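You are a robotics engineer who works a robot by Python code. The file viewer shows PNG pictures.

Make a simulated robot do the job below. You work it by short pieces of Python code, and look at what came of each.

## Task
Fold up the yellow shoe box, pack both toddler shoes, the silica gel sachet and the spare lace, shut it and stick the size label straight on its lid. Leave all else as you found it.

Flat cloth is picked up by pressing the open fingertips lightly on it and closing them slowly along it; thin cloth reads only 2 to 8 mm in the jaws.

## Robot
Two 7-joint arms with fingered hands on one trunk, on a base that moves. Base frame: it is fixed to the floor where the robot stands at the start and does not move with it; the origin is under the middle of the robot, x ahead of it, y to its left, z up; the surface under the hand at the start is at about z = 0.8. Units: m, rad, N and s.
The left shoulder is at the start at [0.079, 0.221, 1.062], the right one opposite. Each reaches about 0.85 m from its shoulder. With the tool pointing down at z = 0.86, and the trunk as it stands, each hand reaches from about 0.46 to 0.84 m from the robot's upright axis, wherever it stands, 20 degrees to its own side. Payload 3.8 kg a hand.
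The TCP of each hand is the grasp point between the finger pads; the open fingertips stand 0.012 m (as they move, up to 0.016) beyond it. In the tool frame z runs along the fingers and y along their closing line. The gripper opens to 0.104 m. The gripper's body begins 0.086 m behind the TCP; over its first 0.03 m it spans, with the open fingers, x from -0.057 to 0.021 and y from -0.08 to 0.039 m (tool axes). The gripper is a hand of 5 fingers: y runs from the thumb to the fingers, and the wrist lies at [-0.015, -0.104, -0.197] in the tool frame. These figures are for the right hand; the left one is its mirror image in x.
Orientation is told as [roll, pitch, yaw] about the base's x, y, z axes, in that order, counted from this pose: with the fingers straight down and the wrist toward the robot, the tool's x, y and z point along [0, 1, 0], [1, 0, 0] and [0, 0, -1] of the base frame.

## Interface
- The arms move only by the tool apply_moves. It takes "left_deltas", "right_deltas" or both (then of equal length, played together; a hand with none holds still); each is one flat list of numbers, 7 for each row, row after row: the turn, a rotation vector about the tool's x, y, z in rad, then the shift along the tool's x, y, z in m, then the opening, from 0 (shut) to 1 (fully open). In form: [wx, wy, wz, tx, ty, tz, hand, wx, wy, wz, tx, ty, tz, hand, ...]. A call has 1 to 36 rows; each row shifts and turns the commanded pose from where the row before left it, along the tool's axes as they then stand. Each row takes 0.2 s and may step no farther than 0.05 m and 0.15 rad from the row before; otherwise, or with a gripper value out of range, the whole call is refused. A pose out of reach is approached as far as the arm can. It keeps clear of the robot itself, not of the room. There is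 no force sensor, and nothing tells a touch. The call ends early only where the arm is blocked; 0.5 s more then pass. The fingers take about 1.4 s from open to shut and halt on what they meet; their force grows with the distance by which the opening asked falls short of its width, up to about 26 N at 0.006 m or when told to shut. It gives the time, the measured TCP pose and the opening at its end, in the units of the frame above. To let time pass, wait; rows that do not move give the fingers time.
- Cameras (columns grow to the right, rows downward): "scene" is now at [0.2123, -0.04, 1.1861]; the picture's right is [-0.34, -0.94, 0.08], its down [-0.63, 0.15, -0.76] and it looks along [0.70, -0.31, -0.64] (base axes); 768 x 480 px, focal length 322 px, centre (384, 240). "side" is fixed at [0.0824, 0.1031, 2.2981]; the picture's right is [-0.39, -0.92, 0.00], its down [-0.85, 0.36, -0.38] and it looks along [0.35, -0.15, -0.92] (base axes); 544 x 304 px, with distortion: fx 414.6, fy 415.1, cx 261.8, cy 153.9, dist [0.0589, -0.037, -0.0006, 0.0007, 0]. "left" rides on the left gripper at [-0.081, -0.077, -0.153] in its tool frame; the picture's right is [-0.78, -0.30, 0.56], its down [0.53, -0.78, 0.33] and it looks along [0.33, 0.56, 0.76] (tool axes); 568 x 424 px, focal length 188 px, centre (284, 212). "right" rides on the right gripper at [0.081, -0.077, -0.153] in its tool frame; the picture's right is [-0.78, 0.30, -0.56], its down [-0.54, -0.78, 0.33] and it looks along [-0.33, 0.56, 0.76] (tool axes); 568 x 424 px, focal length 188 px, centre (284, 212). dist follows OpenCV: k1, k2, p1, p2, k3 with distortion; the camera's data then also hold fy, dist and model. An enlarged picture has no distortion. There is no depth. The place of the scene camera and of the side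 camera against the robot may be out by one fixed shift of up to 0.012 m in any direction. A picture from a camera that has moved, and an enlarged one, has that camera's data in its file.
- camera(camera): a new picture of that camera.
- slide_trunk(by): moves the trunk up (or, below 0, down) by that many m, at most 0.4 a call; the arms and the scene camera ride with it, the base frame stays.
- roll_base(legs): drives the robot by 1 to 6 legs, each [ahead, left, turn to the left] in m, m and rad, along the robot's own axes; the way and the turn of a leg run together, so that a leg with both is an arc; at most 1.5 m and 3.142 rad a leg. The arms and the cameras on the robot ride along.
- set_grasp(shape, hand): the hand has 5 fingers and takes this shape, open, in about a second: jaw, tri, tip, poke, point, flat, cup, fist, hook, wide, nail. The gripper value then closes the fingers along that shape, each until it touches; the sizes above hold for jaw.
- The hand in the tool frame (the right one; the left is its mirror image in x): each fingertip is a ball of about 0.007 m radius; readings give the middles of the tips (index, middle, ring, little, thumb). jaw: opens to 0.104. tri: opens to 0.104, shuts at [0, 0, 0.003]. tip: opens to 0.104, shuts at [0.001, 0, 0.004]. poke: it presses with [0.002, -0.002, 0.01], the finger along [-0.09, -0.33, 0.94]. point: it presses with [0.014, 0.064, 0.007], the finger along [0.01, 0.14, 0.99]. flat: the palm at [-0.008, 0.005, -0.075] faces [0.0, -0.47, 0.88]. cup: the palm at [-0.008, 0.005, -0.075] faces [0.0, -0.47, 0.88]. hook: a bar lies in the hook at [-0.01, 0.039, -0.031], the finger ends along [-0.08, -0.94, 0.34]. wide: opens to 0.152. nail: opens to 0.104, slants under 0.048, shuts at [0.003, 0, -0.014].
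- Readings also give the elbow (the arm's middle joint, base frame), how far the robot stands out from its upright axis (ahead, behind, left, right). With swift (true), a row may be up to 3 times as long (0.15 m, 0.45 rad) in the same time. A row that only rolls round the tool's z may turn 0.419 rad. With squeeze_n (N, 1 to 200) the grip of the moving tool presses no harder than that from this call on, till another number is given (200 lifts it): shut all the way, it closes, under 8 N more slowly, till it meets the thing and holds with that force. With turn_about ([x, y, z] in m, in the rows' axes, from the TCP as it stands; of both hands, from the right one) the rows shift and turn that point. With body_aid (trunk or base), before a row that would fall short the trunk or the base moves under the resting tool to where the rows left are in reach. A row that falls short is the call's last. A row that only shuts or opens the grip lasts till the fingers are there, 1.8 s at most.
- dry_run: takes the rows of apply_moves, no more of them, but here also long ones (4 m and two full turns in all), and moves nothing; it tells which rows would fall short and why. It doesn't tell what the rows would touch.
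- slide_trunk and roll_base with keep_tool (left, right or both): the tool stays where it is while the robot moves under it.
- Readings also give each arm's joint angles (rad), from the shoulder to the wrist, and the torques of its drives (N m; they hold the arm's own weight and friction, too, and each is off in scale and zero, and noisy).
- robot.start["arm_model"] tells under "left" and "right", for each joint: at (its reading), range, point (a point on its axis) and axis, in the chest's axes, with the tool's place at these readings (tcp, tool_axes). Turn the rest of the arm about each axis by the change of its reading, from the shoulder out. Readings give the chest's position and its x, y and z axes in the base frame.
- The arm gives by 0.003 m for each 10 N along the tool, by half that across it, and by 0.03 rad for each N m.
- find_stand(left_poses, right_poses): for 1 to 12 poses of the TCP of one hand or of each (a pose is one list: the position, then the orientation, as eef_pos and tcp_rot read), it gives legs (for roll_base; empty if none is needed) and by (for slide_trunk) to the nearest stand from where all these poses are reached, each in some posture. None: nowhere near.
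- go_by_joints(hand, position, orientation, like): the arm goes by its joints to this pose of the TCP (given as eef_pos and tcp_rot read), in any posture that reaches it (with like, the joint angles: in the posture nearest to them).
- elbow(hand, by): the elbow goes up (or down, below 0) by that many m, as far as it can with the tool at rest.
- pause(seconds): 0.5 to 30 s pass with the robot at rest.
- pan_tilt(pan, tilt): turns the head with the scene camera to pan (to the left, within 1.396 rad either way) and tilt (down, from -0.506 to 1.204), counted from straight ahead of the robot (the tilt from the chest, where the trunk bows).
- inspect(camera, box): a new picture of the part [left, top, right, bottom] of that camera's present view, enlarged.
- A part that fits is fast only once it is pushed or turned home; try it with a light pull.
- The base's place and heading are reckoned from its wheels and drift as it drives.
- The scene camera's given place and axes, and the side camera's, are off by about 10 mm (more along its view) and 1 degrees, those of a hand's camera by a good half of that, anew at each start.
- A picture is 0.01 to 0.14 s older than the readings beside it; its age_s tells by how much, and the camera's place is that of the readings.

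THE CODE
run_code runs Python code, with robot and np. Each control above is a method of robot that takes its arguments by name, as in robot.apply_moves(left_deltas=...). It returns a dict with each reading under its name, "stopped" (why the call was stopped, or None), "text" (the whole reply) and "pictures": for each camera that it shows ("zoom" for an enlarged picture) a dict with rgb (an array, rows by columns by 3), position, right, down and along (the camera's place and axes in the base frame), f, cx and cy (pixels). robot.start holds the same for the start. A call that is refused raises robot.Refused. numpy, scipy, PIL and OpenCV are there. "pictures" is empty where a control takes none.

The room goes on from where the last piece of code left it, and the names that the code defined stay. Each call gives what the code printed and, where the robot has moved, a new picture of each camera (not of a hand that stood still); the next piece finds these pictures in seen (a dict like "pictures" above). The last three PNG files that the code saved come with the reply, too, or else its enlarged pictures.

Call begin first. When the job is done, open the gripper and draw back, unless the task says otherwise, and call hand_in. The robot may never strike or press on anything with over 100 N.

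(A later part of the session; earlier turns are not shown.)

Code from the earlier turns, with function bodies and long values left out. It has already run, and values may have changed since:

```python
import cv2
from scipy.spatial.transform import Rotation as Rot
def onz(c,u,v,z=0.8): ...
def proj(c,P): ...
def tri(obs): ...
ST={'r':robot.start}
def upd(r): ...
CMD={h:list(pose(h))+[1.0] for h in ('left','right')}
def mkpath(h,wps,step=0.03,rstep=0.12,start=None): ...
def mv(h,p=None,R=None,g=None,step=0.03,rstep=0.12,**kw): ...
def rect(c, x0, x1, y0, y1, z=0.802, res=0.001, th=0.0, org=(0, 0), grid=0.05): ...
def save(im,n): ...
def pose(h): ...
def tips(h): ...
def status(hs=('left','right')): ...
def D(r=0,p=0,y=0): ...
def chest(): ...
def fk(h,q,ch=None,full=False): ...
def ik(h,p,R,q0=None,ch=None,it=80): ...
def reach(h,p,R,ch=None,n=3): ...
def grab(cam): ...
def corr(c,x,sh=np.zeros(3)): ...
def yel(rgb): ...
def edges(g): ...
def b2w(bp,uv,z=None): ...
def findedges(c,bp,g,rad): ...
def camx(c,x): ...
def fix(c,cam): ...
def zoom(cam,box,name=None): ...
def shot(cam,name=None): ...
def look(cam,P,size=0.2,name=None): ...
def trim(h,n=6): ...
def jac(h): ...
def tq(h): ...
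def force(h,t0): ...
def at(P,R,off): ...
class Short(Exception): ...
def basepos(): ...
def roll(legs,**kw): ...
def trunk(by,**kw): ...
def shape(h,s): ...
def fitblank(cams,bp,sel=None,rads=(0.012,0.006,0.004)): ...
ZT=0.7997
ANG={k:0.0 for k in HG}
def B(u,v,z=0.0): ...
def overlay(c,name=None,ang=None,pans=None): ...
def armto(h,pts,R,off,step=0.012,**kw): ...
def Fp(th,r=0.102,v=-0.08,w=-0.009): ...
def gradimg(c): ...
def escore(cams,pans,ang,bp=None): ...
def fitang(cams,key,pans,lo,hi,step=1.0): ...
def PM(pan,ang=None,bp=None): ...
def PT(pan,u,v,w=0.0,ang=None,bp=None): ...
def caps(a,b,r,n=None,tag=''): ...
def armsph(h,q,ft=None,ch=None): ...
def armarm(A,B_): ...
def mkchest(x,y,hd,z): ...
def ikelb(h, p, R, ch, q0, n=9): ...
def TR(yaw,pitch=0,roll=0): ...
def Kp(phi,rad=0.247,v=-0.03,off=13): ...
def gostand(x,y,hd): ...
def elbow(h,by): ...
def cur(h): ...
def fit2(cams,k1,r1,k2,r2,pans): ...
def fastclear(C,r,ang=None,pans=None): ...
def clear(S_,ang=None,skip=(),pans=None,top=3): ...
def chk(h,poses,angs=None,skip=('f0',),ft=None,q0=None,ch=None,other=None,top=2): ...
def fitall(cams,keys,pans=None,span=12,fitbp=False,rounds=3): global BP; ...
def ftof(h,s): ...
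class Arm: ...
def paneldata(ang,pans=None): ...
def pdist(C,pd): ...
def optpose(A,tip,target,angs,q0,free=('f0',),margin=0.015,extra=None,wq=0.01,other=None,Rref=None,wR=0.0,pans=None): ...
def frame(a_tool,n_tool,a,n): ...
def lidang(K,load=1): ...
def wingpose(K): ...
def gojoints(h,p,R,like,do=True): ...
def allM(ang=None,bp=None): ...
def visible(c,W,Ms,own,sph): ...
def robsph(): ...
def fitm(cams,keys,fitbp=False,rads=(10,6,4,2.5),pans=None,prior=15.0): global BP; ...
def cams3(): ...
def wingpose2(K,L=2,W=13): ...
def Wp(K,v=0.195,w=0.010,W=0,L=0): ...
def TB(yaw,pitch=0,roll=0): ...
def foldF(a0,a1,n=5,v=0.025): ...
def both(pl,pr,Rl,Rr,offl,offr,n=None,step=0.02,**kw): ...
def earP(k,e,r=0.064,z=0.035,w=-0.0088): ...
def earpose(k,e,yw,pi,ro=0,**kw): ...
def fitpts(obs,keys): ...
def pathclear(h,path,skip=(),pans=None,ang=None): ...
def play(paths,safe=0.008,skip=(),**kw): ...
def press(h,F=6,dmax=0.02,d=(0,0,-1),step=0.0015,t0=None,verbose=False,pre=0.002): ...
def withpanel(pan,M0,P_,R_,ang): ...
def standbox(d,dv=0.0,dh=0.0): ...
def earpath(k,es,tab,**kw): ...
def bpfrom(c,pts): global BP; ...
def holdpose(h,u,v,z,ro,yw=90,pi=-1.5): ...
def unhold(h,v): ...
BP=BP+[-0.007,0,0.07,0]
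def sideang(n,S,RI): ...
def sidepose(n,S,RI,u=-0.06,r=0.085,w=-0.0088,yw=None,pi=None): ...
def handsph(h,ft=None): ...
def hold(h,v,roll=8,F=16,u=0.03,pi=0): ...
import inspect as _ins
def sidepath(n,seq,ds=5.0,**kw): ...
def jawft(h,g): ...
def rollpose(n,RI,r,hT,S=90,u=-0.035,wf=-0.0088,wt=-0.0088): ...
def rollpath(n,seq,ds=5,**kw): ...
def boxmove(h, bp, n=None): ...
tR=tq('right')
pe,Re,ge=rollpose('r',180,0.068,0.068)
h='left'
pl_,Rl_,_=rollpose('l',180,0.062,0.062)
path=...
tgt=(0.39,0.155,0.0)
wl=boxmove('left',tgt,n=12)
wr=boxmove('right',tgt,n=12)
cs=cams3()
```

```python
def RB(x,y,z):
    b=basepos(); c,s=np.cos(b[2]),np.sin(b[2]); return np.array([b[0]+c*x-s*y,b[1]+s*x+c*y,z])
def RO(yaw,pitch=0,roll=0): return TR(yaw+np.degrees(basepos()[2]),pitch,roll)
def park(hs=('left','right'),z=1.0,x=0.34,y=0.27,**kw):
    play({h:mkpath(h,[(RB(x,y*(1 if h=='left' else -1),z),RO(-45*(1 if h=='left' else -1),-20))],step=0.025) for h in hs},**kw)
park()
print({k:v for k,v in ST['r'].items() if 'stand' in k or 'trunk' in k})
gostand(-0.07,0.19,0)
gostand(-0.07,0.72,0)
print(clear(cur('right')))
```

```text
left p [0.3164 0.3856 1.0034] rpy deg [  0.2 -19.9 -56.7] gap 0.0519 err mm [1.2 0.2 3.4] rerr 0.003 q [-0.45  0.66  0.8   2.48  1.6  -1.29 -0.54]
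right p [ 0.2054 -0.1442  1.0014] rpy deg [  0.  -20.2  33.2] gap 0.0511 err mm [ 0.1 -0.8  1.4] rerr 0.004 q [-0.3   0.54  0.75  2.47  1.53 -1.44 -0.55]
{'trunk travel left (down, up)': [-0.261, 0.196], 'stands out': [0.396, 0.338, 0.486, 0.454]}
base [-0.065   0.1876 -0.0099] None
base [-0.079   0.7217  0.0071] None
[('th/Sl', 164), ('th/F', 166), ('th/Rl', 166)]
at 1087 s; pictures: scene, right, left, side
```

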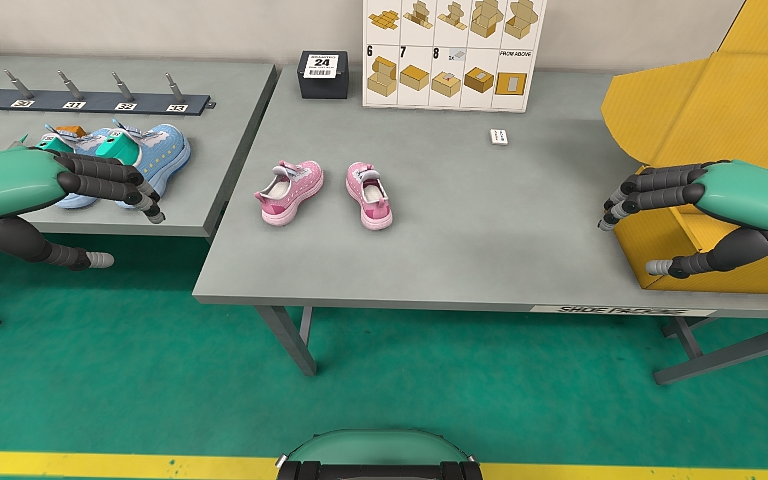

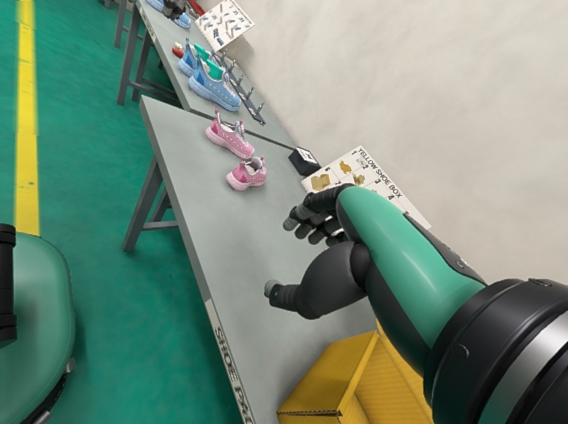

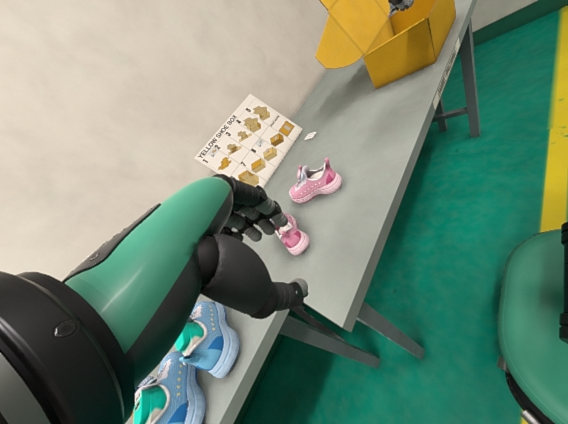

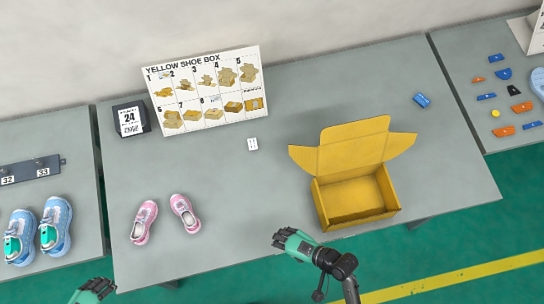

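```python
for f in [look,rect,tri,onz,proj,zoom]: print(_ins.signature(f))
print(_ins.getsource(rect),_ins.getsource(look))
zs=zoom('scene',[240,140,410,246],'z0.png')
zl=zoom('left',[265,145,365,220],'z1.png')
zr=zoom('right',[190,105,300,200],'z2.png')
```

```text
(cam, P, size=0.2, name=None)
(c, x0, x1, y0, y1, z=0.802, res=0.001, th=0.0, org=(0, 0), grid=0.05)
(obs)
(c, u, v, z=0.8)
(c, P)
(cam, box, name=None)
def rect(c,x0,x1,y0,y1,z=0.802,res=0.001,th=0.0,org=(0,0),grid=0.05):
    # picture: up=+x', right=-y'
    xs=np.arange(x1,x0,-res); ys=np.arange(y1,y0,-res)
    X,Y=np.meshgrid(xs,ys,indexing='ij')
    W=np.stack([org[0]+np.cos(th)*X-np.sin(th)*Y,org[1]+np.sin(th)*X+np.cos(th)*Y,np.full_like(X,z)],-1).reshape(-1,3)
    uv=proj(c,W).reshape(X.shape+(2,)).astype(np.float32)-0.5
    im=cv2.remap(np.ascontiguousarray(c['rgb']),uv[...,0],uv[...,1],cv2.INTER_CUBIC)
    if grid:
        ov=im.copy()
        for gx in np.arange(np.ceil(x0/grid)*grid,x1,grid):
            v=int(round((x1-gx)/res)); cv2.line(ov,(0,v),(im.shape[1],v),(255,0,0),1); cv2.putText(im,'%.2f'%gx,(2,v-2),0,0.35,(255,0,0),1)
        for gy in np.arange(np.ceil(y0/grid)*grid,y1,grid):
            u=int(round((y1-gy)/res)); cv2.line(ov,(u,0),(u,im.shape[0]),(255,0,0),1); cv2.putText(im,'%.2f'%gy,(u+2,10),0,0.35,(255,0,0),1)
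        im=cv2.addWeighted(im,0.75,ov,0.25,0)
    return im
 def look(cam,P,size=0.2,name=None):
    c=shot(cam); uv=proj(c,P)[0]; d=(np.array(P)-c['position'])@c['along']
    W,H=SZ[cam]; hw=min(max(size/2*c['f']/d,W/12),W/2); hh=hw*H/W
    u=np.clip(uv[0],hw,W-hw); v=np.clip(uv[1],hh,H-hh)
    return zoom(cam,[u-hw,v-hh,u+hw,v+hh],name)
at 1087 s; pictures: z0.png, z1.png, z2.png
```

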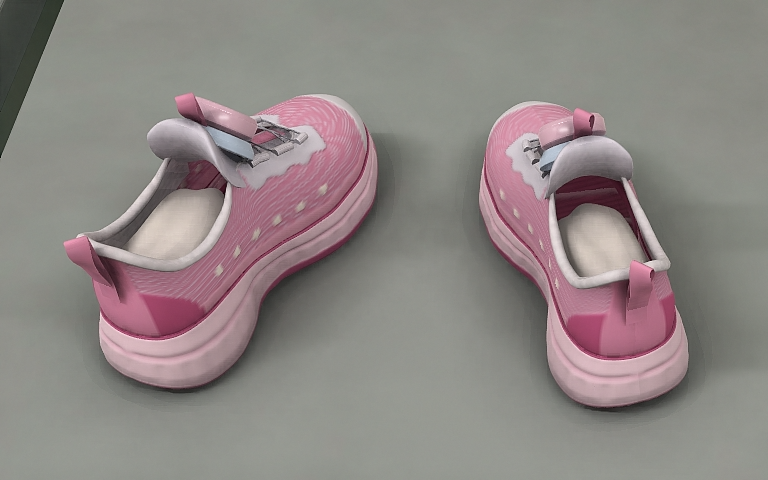

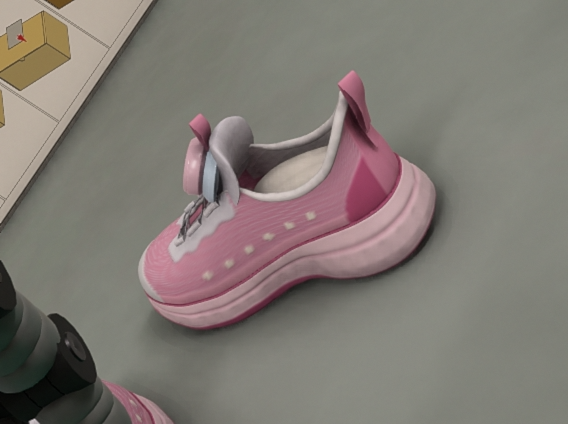

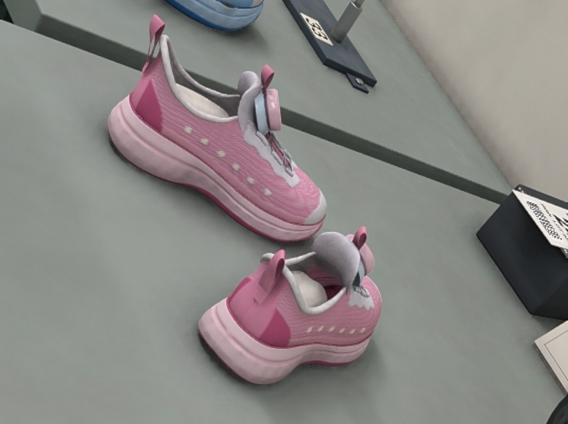

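```python
hA=tri([(zs,642,264),(zl,352,73),(zr,279,253)]); tA=tri([(zs,584,112),(zl,200,116),(zr,362,229)])
hB=tri([(zs,74,240),(zr,157,17)]); tB=tri([(zs,186,96),(zr,268,67)])
print(hA,tA,hB,tB)
im=rect(zs,0.40,0.66,0.66,0.98,z=0.815,res=0.0004,grid=0.02); save(im,'a.png')
```

```text
(array([0.4205, 0.724 , 0.8882]), [0.0011080126620811948, 0.0007086650064065984, 0.0004208500840835418]) (array([0.4889, 0.7476, 0.9003]), [0.0005384184135980008, 0.0005369598211831706, 0.00013315079846542104]) (array([0.4279, 0.9321, 0.8885]), [7.687115677376464e-05, 7.687115677369872e-05]) (array([0.4928, 0.9009, 0.9011]), [0.00010657110428528061, 0.00010657110428511233])
at 1087 s; pictures: a.png
```

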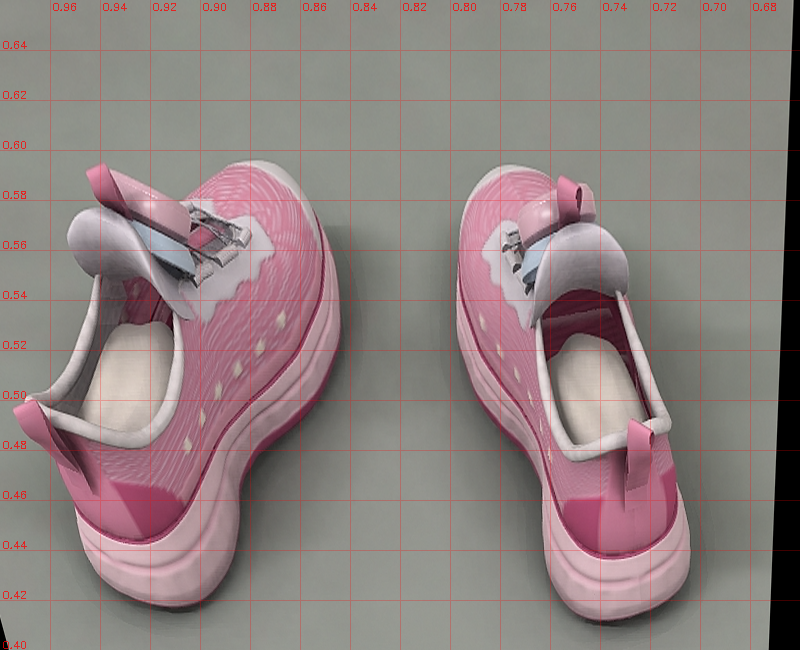

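```python
shape('left','tri'); print(np.array(ST['r']['left_fingertips']))
mv('left',g=0.55,quiet=True); upd(robot.pause(seconds=1.0)); ftri55=np.array(ST['r']['left_fingertips']); print(ftri55, ST['r']['left_finger_gap'])
mv('left',g=1.0,quiet=True)
for pi in (0,6,10):
  for uu in (-0.03,0.03):
    R_=TB(0,pi); p_=B(uu,0.0,0.045)
    ch=mkchest(-0.10,0.05,0,1.19)
    print(pi,uu,end=' '); chk('left',[(p_,R_)],skip=(),ft=jawft('left',0.62),ch=ch,top=4)
```

```text
[[-0.0089  0.0591  0.0027]
 [ 0.0083  0.0588  0.0035]
 [ 0.0245 -0.0079 -0.0548]
 [ 0.0364 -0.0094 -0.061 ]
 [ 0.0006 -0.0596  0.0017]]
[[-0.0079  0.0349  0.0041]
 [ 0.0092  0.0363  0.0029]
 [ 0.0248 -0.007  -0.056 ]
 [ 0.0355 -0.0094 -0.062 ]
 [-0.0002 -0.0367  0.0034]] 0.0568
0 -0.03 0 e0 [ 0.36  0.46 -0.6   2.1   0.14 -1.5   0.7 ] [('th0/F', -15), ('th/F', -9), ('th/base', 30), ('f0/base', 31)] 
0 0.03 0 e0 [ 0.53  0.42 -0.63  1.88  0.21 -1.44  0.67] [('f2/K', -6), ('f1/K', 0), ('f0/K', 0), ('f3/K', 4)] 
6 -0.03 0 e0 [ 0.48  0.49 -0.65  2.04  0.28 -1.58  0.74] [('th0/F', -10), ('th/F', -4), ('f1/base', 27), ('f0/base', 27)] 
6 0.03 0 e0 [ 0.64  0.44 -0.68  1.81  0.33 -1.51  0.69] [('f2/K', -10), ('f1/K', -4), ('f0/K', -4), ('f3/K', -2)] 
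10 -0.03 0 e0 [ 0.54  0.51 -0.68  1.99  0.37 -1.62  0.75] [('th0/F', -6), ('th/F', 0), ('f1/base', 24), ('f0/base', 24)] 
10 0.03 0 e0 [ 0.7   0.43 -0.7   1.75  0.41 -1.55  0.69] [('f2/K', -10), ('f1/K', -6), ('f0/K', -6), ('f3/K', -5)]
at 1096 s; pictures: scene, left, side
```

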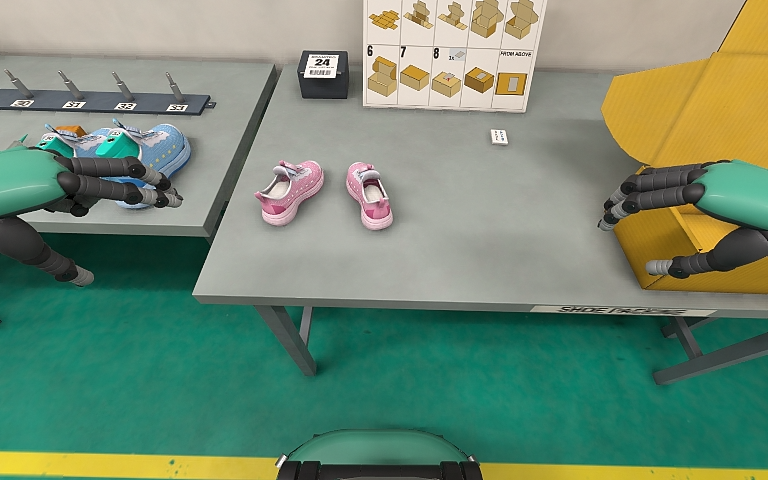

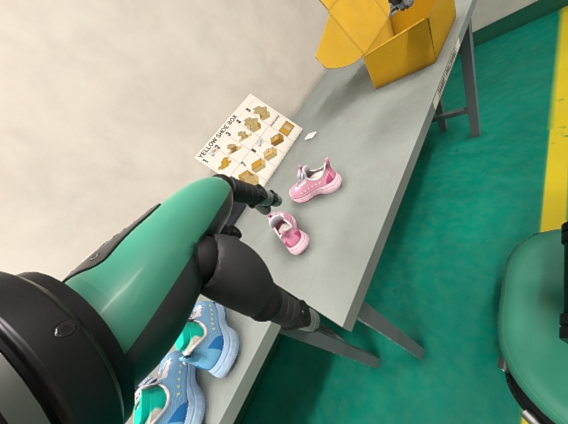

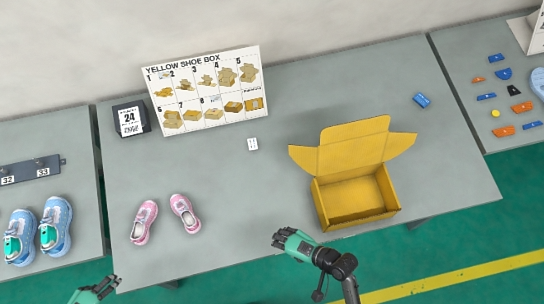

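```python
shape('left','jaw')
gostand(-0.05,0.62,0)
zs=look('scene',[0.49,0.82,0.84],0.36,'z0.png')
print(clear(cur('right')))
hdA=18.5; dA=np.array([np.cos(np.radians(hdA)),np.sin(np.radians(hdA)),0]); heelA=np.array([0.413,0.7235,ZT])
pA=heelA+dA*0.062+[0,0,0.038]; RA=TR(hdA-90,-12)
path=mkpath('left',[(pA+[0,0,0.13],RA,0.9)],step=0.03)
chk('left',[(x[0],x[1]) for x in path[::2]]+[(pA,RA)])
play({'left':path})
```

```text
base [-0.0521  0.6225  0.0101] None
[('th/Sl', 84), ('th/F', 85), ('th/Rl', 86)]
0 e0 [-0.37  0.77  0.67  2.43  1.57 -1.23 -0.51] [('th/table', 168), ('f1/table', 204)] 
1 e0 [-0.14  1.    0.34  2.3   1.58 -1.11 -0.48] [('th/table', 162), ('f1/table', 195)] 
2 e0 [ 0.32  1.1  -0.16  2.13  1.62 -1.04 -0.51] [('th/table', 156), ('f1/table', 186)] 
3 e0 [ 0.65  0.91 -0.44  1.93  1.56 -1.17 -0.57] [('th/table', 151), ('f1/table', 176)] 
4 e0 [ 0.85  0.72 -0.58  1.69  1.52 -1.28 -0.68] [('th/table', 145), ('f1/table', 167)] 
5 e0 [ 0.67  0.66 -0.63  1.53  1.48 -1.1  -0.92] [('th/table', 15), ('f1/table', 37)] 
left p [0.4713 0.7425 0.9695] rpy deg [ -0.2 -11.9 -71.7] gap 0.0908 err mm [-0.5 -0.7  1.8] rerr 0.007 q [ 0.83  0.68 -0.52  1.69  1.49 -1.32 -0.68]
at 1104 s; pictures: scene, right, left, side, z0.png
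```

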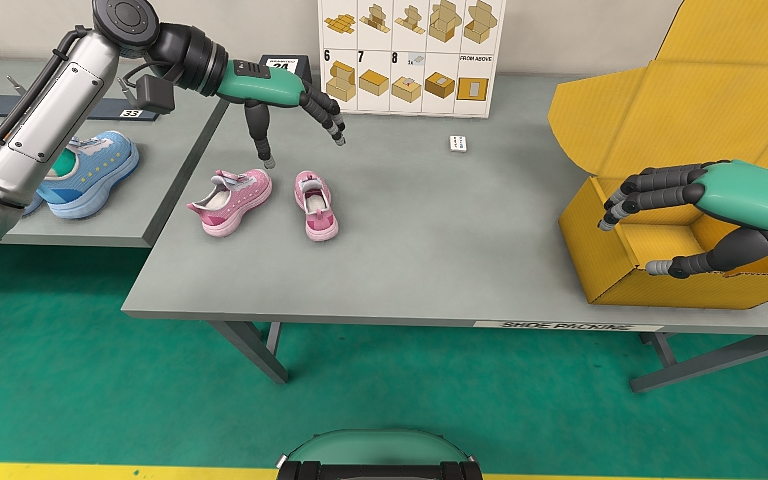

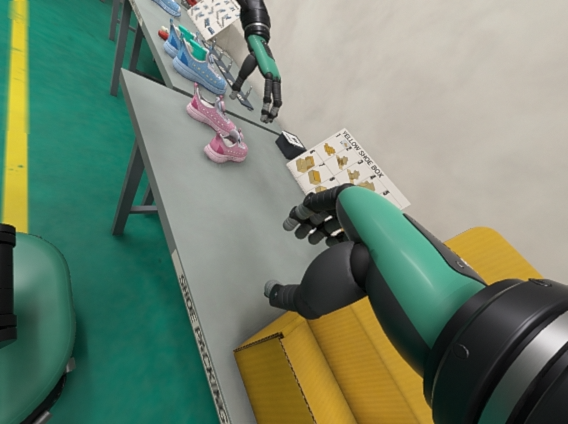

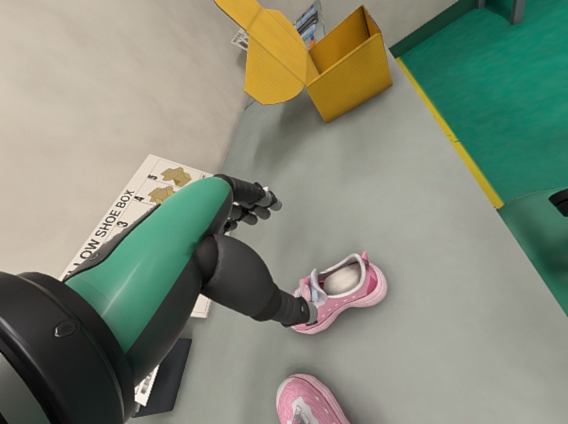

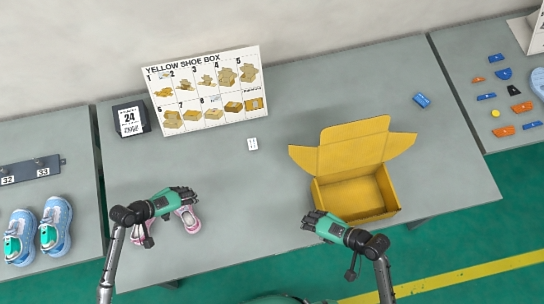

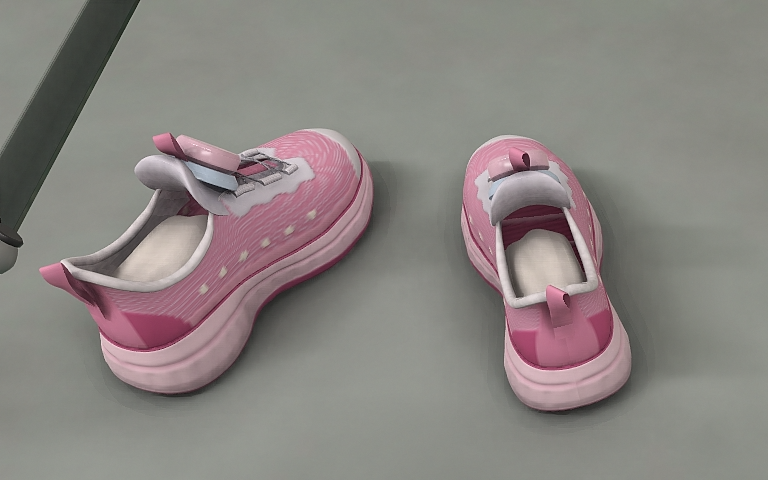

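```python
print(onz(zs,557,287,0.888),onz(zs,520,152,0.900))
zl=look('left',[0.49,0.745,0.84],0.24,'z1.png')
im=rect(zs,-0.02,0.21,-0.06,0.06,z=0.818,res=0.0003,th=np.radians(hdA),org=heelA[:2],grid=0.01)
im2=rect(zl,-0.02,0.21,-0.06,0.06,z=0.818,res=0.0003,th=np.radians(hdA),org=heelA[:2],grid=0.01)
save(np.hstack([im,im2]),'a.png')
```

```text
[0.4226 0.7246 0.888 ] [0.4887 0.7472 0.9   ]
at 1104 s; pictures: z1.png, a.png
```

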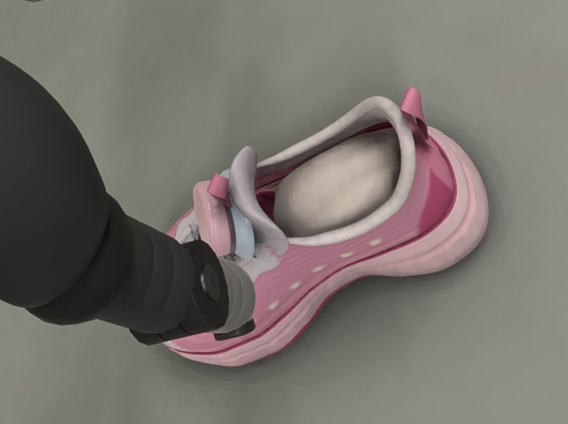

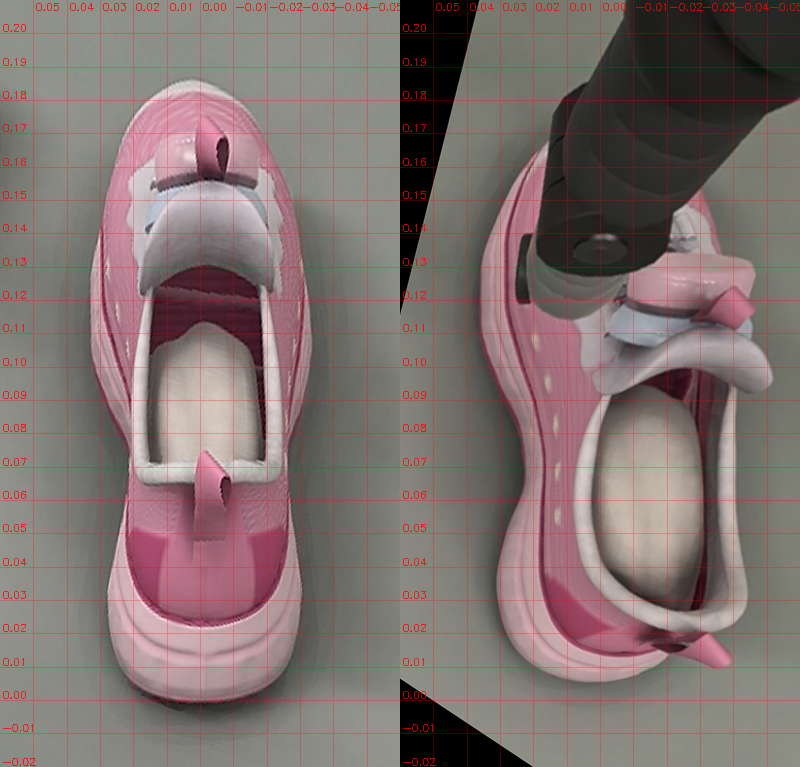

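```python
pA=heelA+dA*0.066+[0,0,0.039]
play({'left':mkpath('left',[(pA+[0,0,0.08],RA,0.8),(pA,RA,0.8,0.015)],step=0.025)})
mv('left',g=0.0,safe=None,squeeze_n=15); upd(robot.pause(seconds=0.7)); status(['left']); print(np.array(ST['r']['left_fingertips']))
look('scene',[0.49,0.745,0.85],0.25,'z0.png');
```

```text
left p [0.4752 0.7431 0.8391] rpy deg [ -0.2 -11.9 -71.6] gap 0.0822 err mm [-0.4 -1.3  0.4] rerr 0.005 q [ 0.65  0.62 -0.57  1.52  1.44 -1.15 -0.93]
left p [0.4736 0.7442 0.8407] rpy deg [ -0.1 -11.9 -71.7] gap 0.0404 err mm [-2.  -0.3  2. ] rerr 0.005 q [ 0.65  0.62 -0.57  1.52  1.44 -1.15 -0.93]
left p [0.4737 0.7439 0.8409] rpy deg [ -0.1 -11.7 -71.7] gap 0.0394 err mm [-1.8 -0.6  2.2] rerr 0.007 q [ 0.65  0.62 -0.57  1.52  1.44 -1.15 -0.93]
[[-0.0062  0.0261  0.0041]
 [ 0.0107  0.0271  0.0039]
 [ 0.0273  0.0278 -0.0008]
 [ 0.0421  0.0241 -0.0122]
 [ 0.0001 -0.029   0.0032]]
at 1109 s; pictures: scene, left, side, z0.png
```

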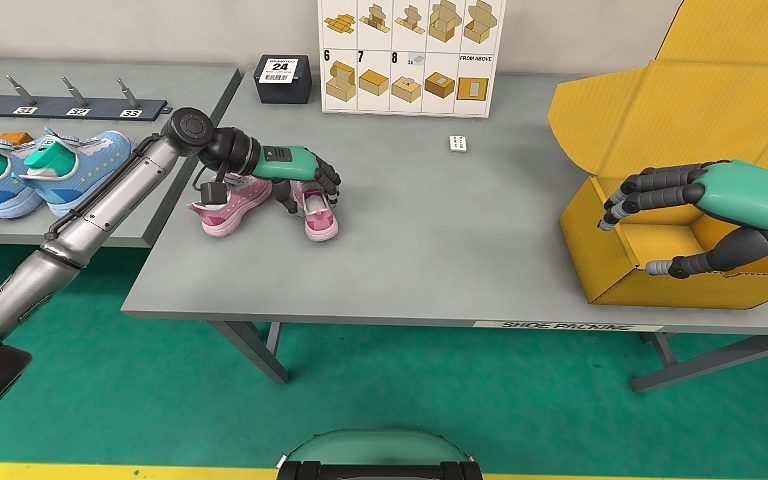

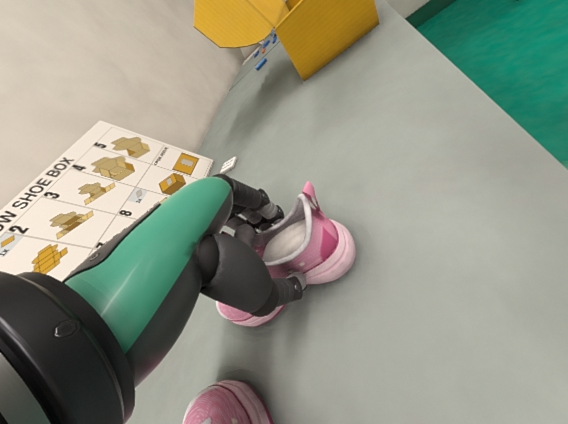

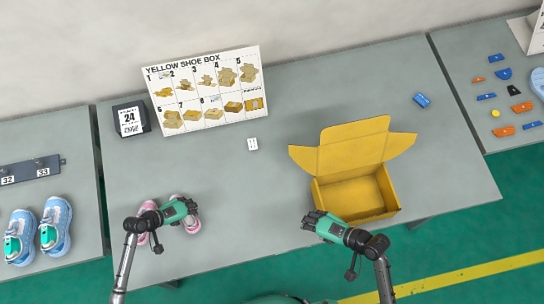

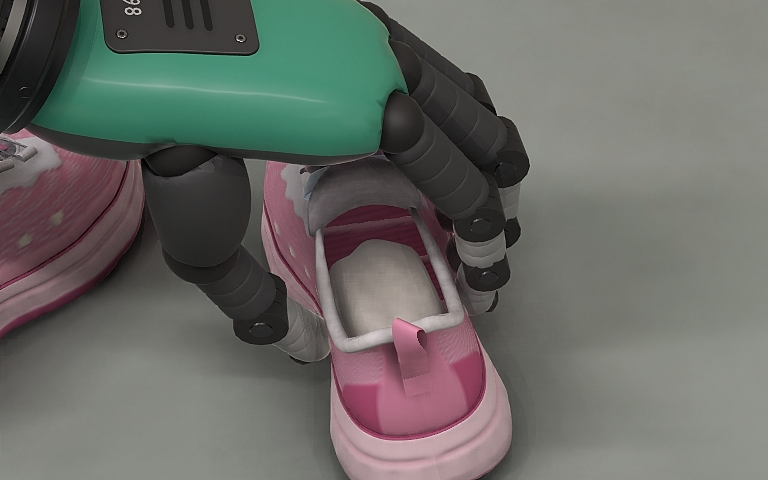

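```python
play({'left':mkpath('left',[(pA+[0,0,0.03],RA,0.0,0.008)])},safe=None); upd(robot.pause(seconds=0.5))
look('scene',[0.49,0.745,0.87],0.28,'z0.png'); look('right',[0.49,0.745,0.87],0.28,'z1.png');
```

```text
left p [0.4739 0.7428 0.8686] rpy deg [ -0.2 -11.9 -71.6] gap 0.0393 err mm [-1.7 -1.6 -0.1] rerr 0.005 q [ 0.68  0.64 -0.56  1.57  1.44 -1.19 -0.87]
at 1111 s; pictures: scene, left, side, z0.png, z1.png
```

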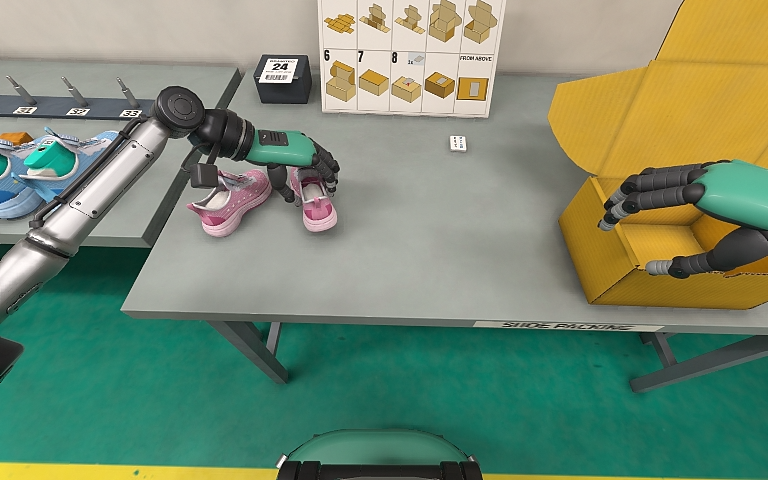

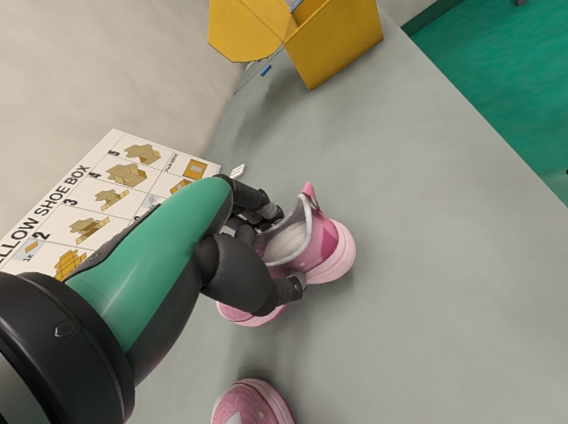

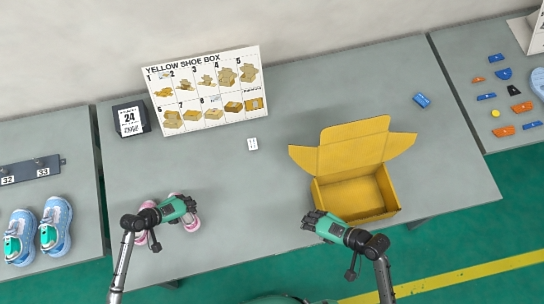

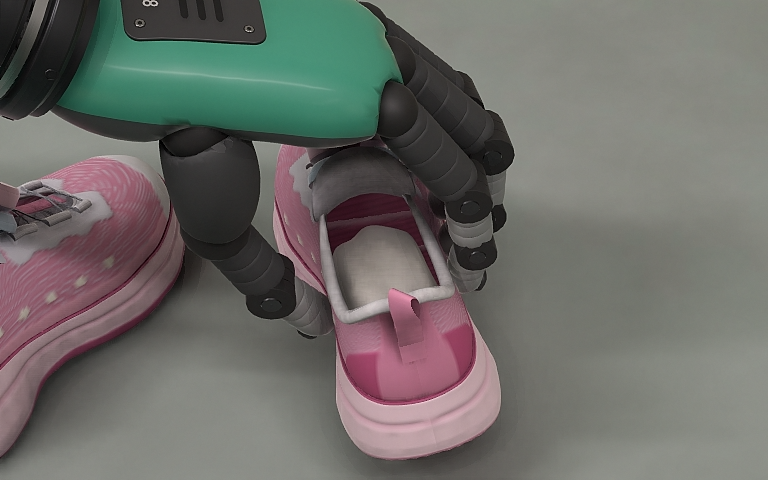

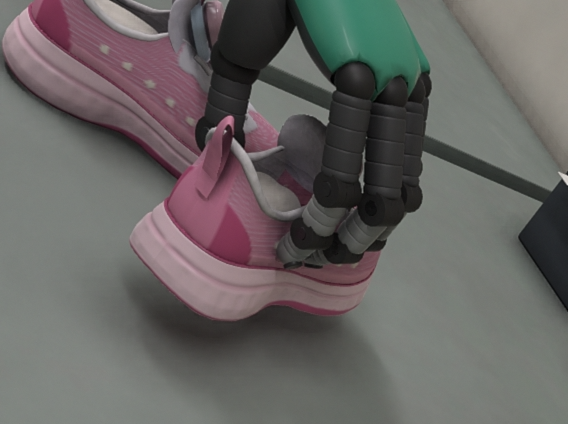

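```python
play({'left':mkpath('left',[(pA+[0,0,0.16],RA,0.0,0.02),(np.array([0.40,0.75,1.0]),TR(-4,-12))],step=0.02,rstep=0.08)})
gostand(-0.095,0.03,0); status()
cs=cams3(); fitm(cs,['F','K','L','Sl','Sr','Wl','Wr','T'],True,rads=(16,10,6,4,2.5)); overlay(cs[0],'o.png')
```

```text
left p [0.3991 0.7503 1.0013] rpy deg [  0.1 -12.   -3.9] gap 0.0396 err mm [-0.9  0.3  1.3] rerr 0.002 q [ 0.65  0.73 -0.59  2.41  0.4  -1.65  0.85]
base [-0.0919  0.0328  0.0141] None
left p [0.3574 0.168  1.0011] rpy deg [  0.1 -12.   -3.8] gap 0.0392 err mm [0. 0. 0.] rerr 0.0 q [ 0.65  0.73 -0.59  2.41  0.41 -1.65  0.85]
right p [ 0.2482 -0.2312  1.0003] rpy deg [  0.2 -20.1  46.1] gap 0.0511 err mm [0. 0. 0.] rerr 0.0 q [-0.3   0.54  0.74  2.47  1.53 -1.44 -0.55]
{'F': '89.0±0.1', 'K': '89.0±0.2', 'L': '-16.0±0.3', 'Sl': '90.8±0.2', 'Sr': '89.4±0.1', 'Wl': '-36.8±0.5', 'Wr': '-0.4±0.4', 'T': '-1.0±0.7'} BP [ 0.391   0.1606 -0.0171] n 1985 med 0.41
at 1120 s; pictures: scene, right, left, side, o.png
```

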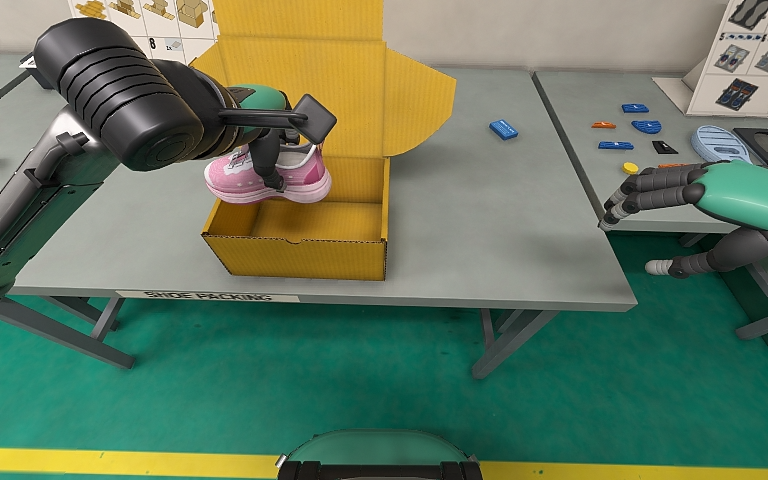

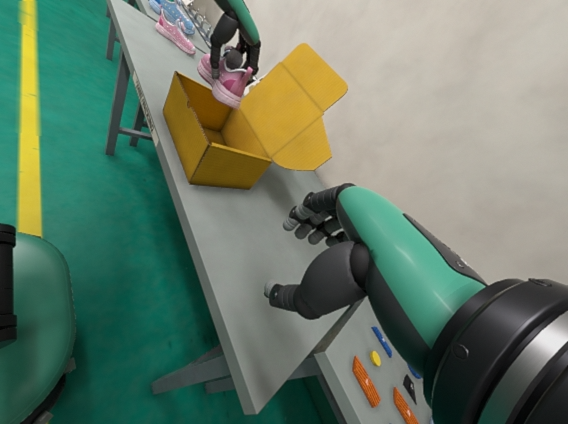

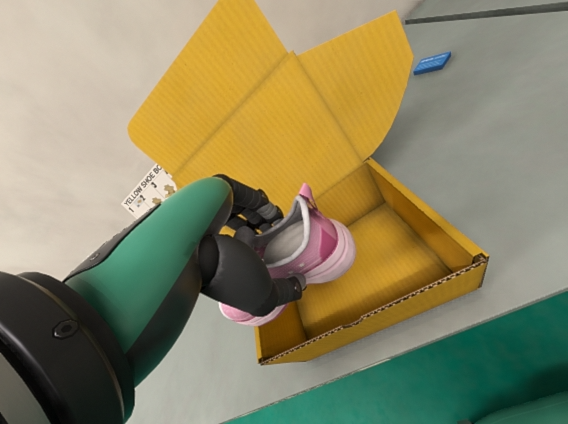

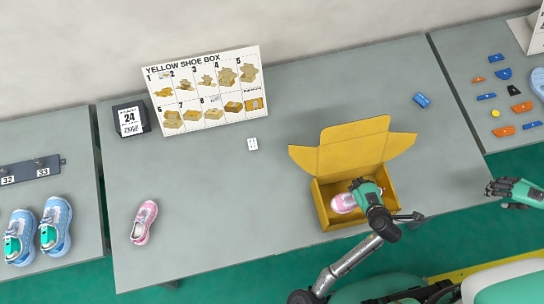

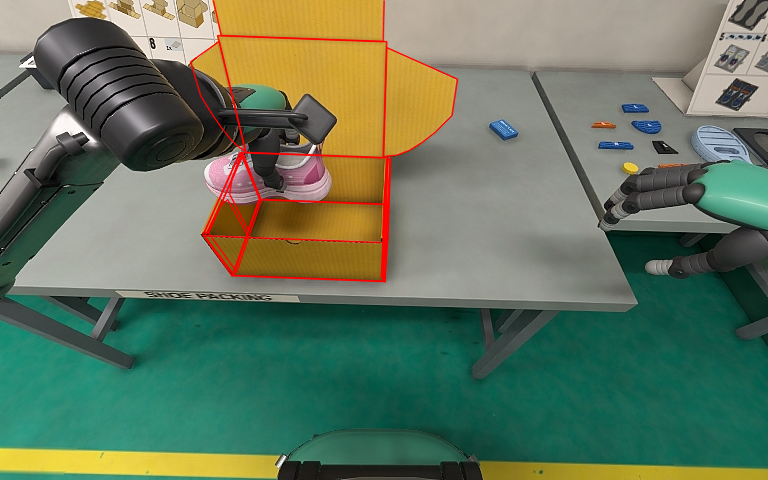

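```python
SO=np.array([(0.003,0),(0.009,0.018),(0.025,0.028),(0.04,0.029),(0.055,0.025),(0.07,0.022),(0.085,0.027),(0.10,0.033),(0.115,0.034),(0.135,0.031),(0.155,0.022),(0.166,0.008)])
SO=np.vstack([SO,SO[::-1]*[1,-1]]); SO3=np.c_[SO,np.full(len(SO),0.016)]
TABS=np.array([[0.0078,0,0.0885],[0.0795,0,0.1005]])
def H4(p,R): M=np.eye(4); M[:3,:3]=R; M[:3,3]=p; return M
def shoeM(heel,hd,roll=0,pitch=0): return H4(heel,Rot.from_euler('xyz',[roll,pitch,hd],degrees=True).as_matrix())
def drawshoe(c,M,name=None,im=None):
    im=np.ascontiguousarray(c['rgb']).copy() if im is None else im
    uv=proj(c,SO3@M[:3,:3].T+M[:3,3]); cv2.polylines(im,[np.round(uv).astype(np.int32)],True,(0,255,255),1)
    for q in proj(c,TABS@M[:3,:3].T+M[:3,3]): cv2.circle(im,(int(q[0]),int(q[1])),4,(0,255,0),1)
    if name: save(im,name)
    return im
pg=np.array([0.4737,0.7439,0.840]); 
GA=np.linalg.inv(H4(pg,RA))@shoeM(heelA,hdA)
M=H4(*pose('left'))@GA; cen=M[:3,:3]@[0.085,0,0.04]+M[:3,3]
z0=look('scene',cen,0.26); z1=look('right',cen,0.24); z2=look('left',cen,0.26)
drawshoe(z0,M,'a.png');drawshoe(z1,M,'b.png');drawshoe(z2,M,'c.png');
```

```text
at 1120 s; pictures: a.png, b.png, c.png
```

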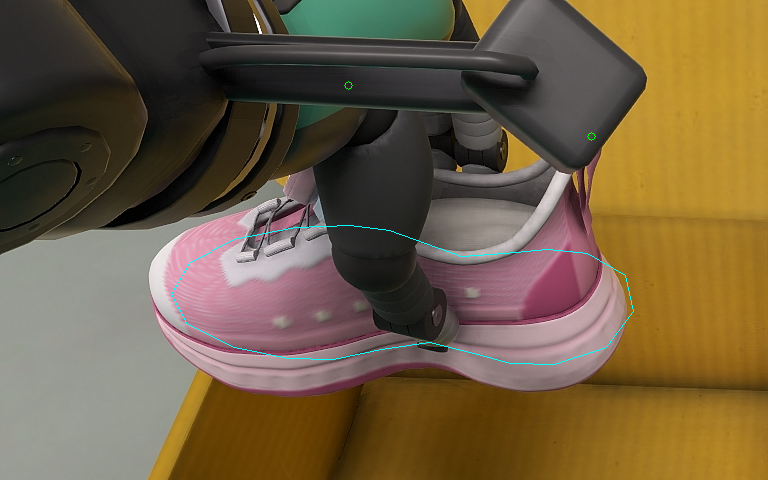

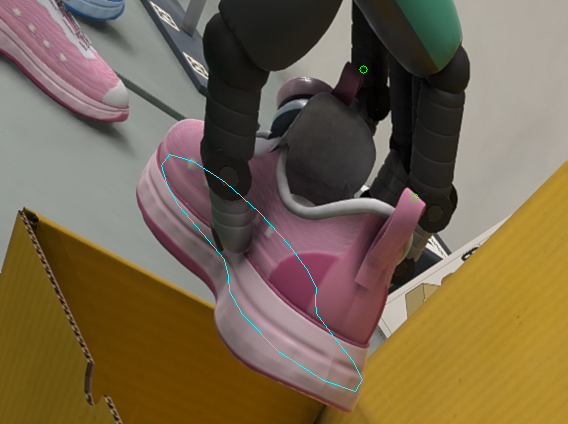

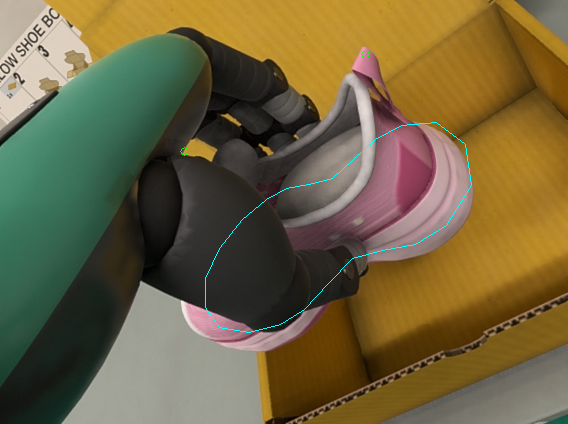

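```python
Gz=H4([0.066,0,0],np.eye(3))@H4([0,0,0],Rot.from_euler('z',3.5,degrees=True).as_matrix())@H4([-0.066,0,0],np.eye(3))
GA2=GA@Gz
def handfor(Ms,G): M=Ms@np.linalg.inv(G); return M[:3,3],M[:3,:3]
by=np.degrees(BP[2])
def shoe1(u,v,dz): return handfor(shoeM(B(u,v,0)*[1,1,0]+[0,0,ZT+0.003+dz],by+90),GA2)
for u1 in (0.036,0.042):
    chk('left',[shoe1(u1,-0.098,dz) for dz in (0.14,0.08,0.04,0.0)],skip=(),top=3)
print(shoe1(0.04,-0.098,0)[0])
```

```text
0 e0 [ 0.78  0.55 -0.73  2.12  0.32 -1.56  0.8 ] [('f1/L', 35), ('f2/L', 36), ('f0/L', 37)] 
1 e0 [ 0.67  0.58 -0.78  2.08  0.23 -1.41  0.84] [('f1/L', 17), ('f1/K', 17), ('f2/L', 18)] 
2 e0 [ 0.61  0.59 -0.82  2.03  0.16 -1.31  0.87] [('f2/L', 7), ('f2/K', 8), ('f1/L', 11)] 
3 e0 [ 0.56  0.59 -0.85  1.97  0.09 -1.22  0.9 ] [('f2/K', 3), ('f1/K', 8), ('f0/K', 10)] 
0 e0 [ 0.79  0.55 -0.73  2.1   0.32 -1.55  0.79] [('f1/L', 29), ('f2/L', 30), ('f0/L', 31)] 
1 e0 [ 0.68  0.57 -0.78  2.06  0.23 -1.4   0.83] [('f1/L', 11), ('f1/K', 12), ('f2/L', 12)] 
2 e0 [ 0.62  0.58 -0.82  2.01  0.17 -1.31  0.86] [('f2/L', 1), ('f2/K', 2), ('f1/L', 5)] 
3 e0 [ 0.57  0.58 -0.85  1.95  0.1  -1.21  0.89] [('f2/K', -3), ('f1/K', 2), ('f0/K', 4)] 
[0.4302 0.126  0.843 ]
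at 1120 s; pictures: none, as the robot has not moved
```

```python
u1=0.037
play({'left':mkpath('left',[shoe1(u1-0.01,-0.098,0.145),shoe1(u1-0.005,-0.098,0.08),shoe1(u1,-0.098,0.03),shoe1(u1,-0.098,0.006)+(None,0.008)],step=0.015,rstep=0.05)},safe=0.0)
t_=press('left',3,dmax=0.008,step=0.0015,pre=0.001)
M=H4(*pose('left'))@GA2; print(M[:3,3]-B(0,0,0))
look('left',B(0.04,-0.03,0.03),0.3,'z.png');
```

```text
left p [0.4292 0.1258 0.8486] rpy deg [ -0.1 -11.9  -4.2] gap 0.0392 err mm [ 2.  -0.2 -0.4] rerr 0.006 q [ 0.56  0.58 -0.84  1.97  0.1  -1.24  0.89]
press left s 0.006 p [0.4277 0.1273 0.845 ] err [0.6 1.3 3. ] f [-0.4 -0.1  3.5]
[ 0.0361 -0.0972  0.0048]
at 1126 s; pictures: scene, left, side, z.png
```

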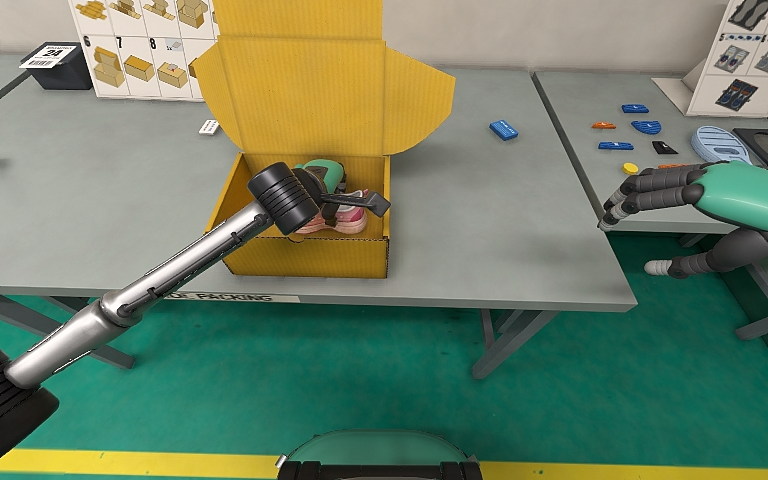

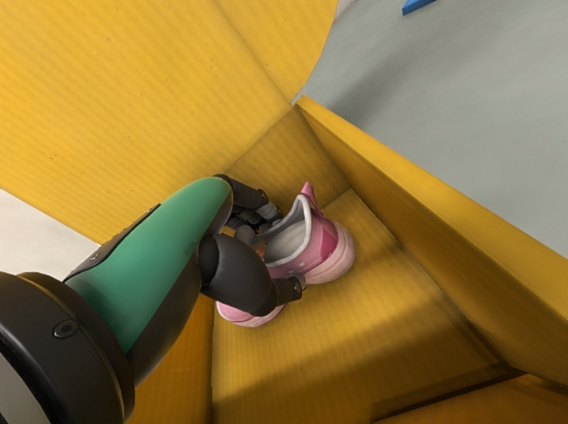

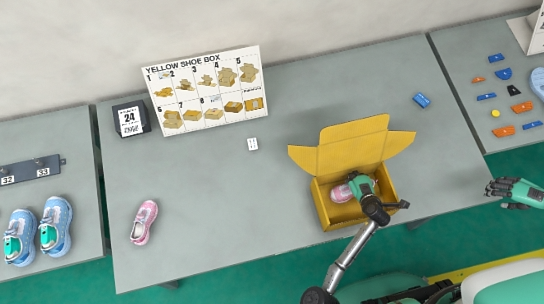

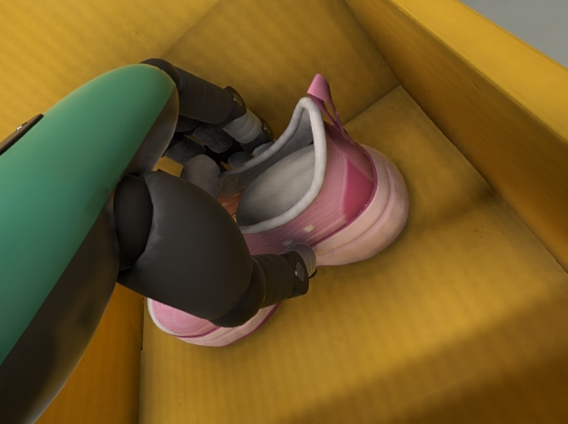

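```python
p_,R_=shoe1(u1-0.001,-0.098,0.002)
mv('left',p_,R_,safe=None,quiet=True)
mv('left',g=0.52,safe=None,squeeze_n=200,quiet=True); upd(robot.pause(seconds=0.7)); status(['left'])
play({'left':mkpath('left',[(p_+[0,0,0.03],R_,None,0.008),(p_+[-0.003,0,0.09],R_,None,0.015),(p_+[-0.02,0,0.15],R_)],step=0.02)},safe=None)
z0=look('scene',B(0.03,-0.01,0.04),0.34); z2=look('left',B(0.03,-0.01,0.03),0.34)
M1=shoeM(B(0.036,-0.0972,0.003),by+90); drawshoe(z0,M1,'a.png');drawshoe(z2,M1,'c.png');
```

```text
left p [0.4268 0.1264 0.8454] rpy deg [  0.1 -12.   -4.2] gap 0.0541 err mm [0.6 0.4 0.4] rerr 0.006 q [ 0.56  0.58 -0.84  1.97  0.09 -1.23  0.89]
left p [0.4067 0.1254 0.9966] rpy deg [  0.  -12.   -4.6] gap 0.0541 err mm [ 0.5 -0.6  1.6] rerr 0.002 q [ 0.77  0.55 -0.7   2.19  0.32 -1.63  0.8 ]
at 1132 s; pictures: scene, left, side, a.png, c.png
```

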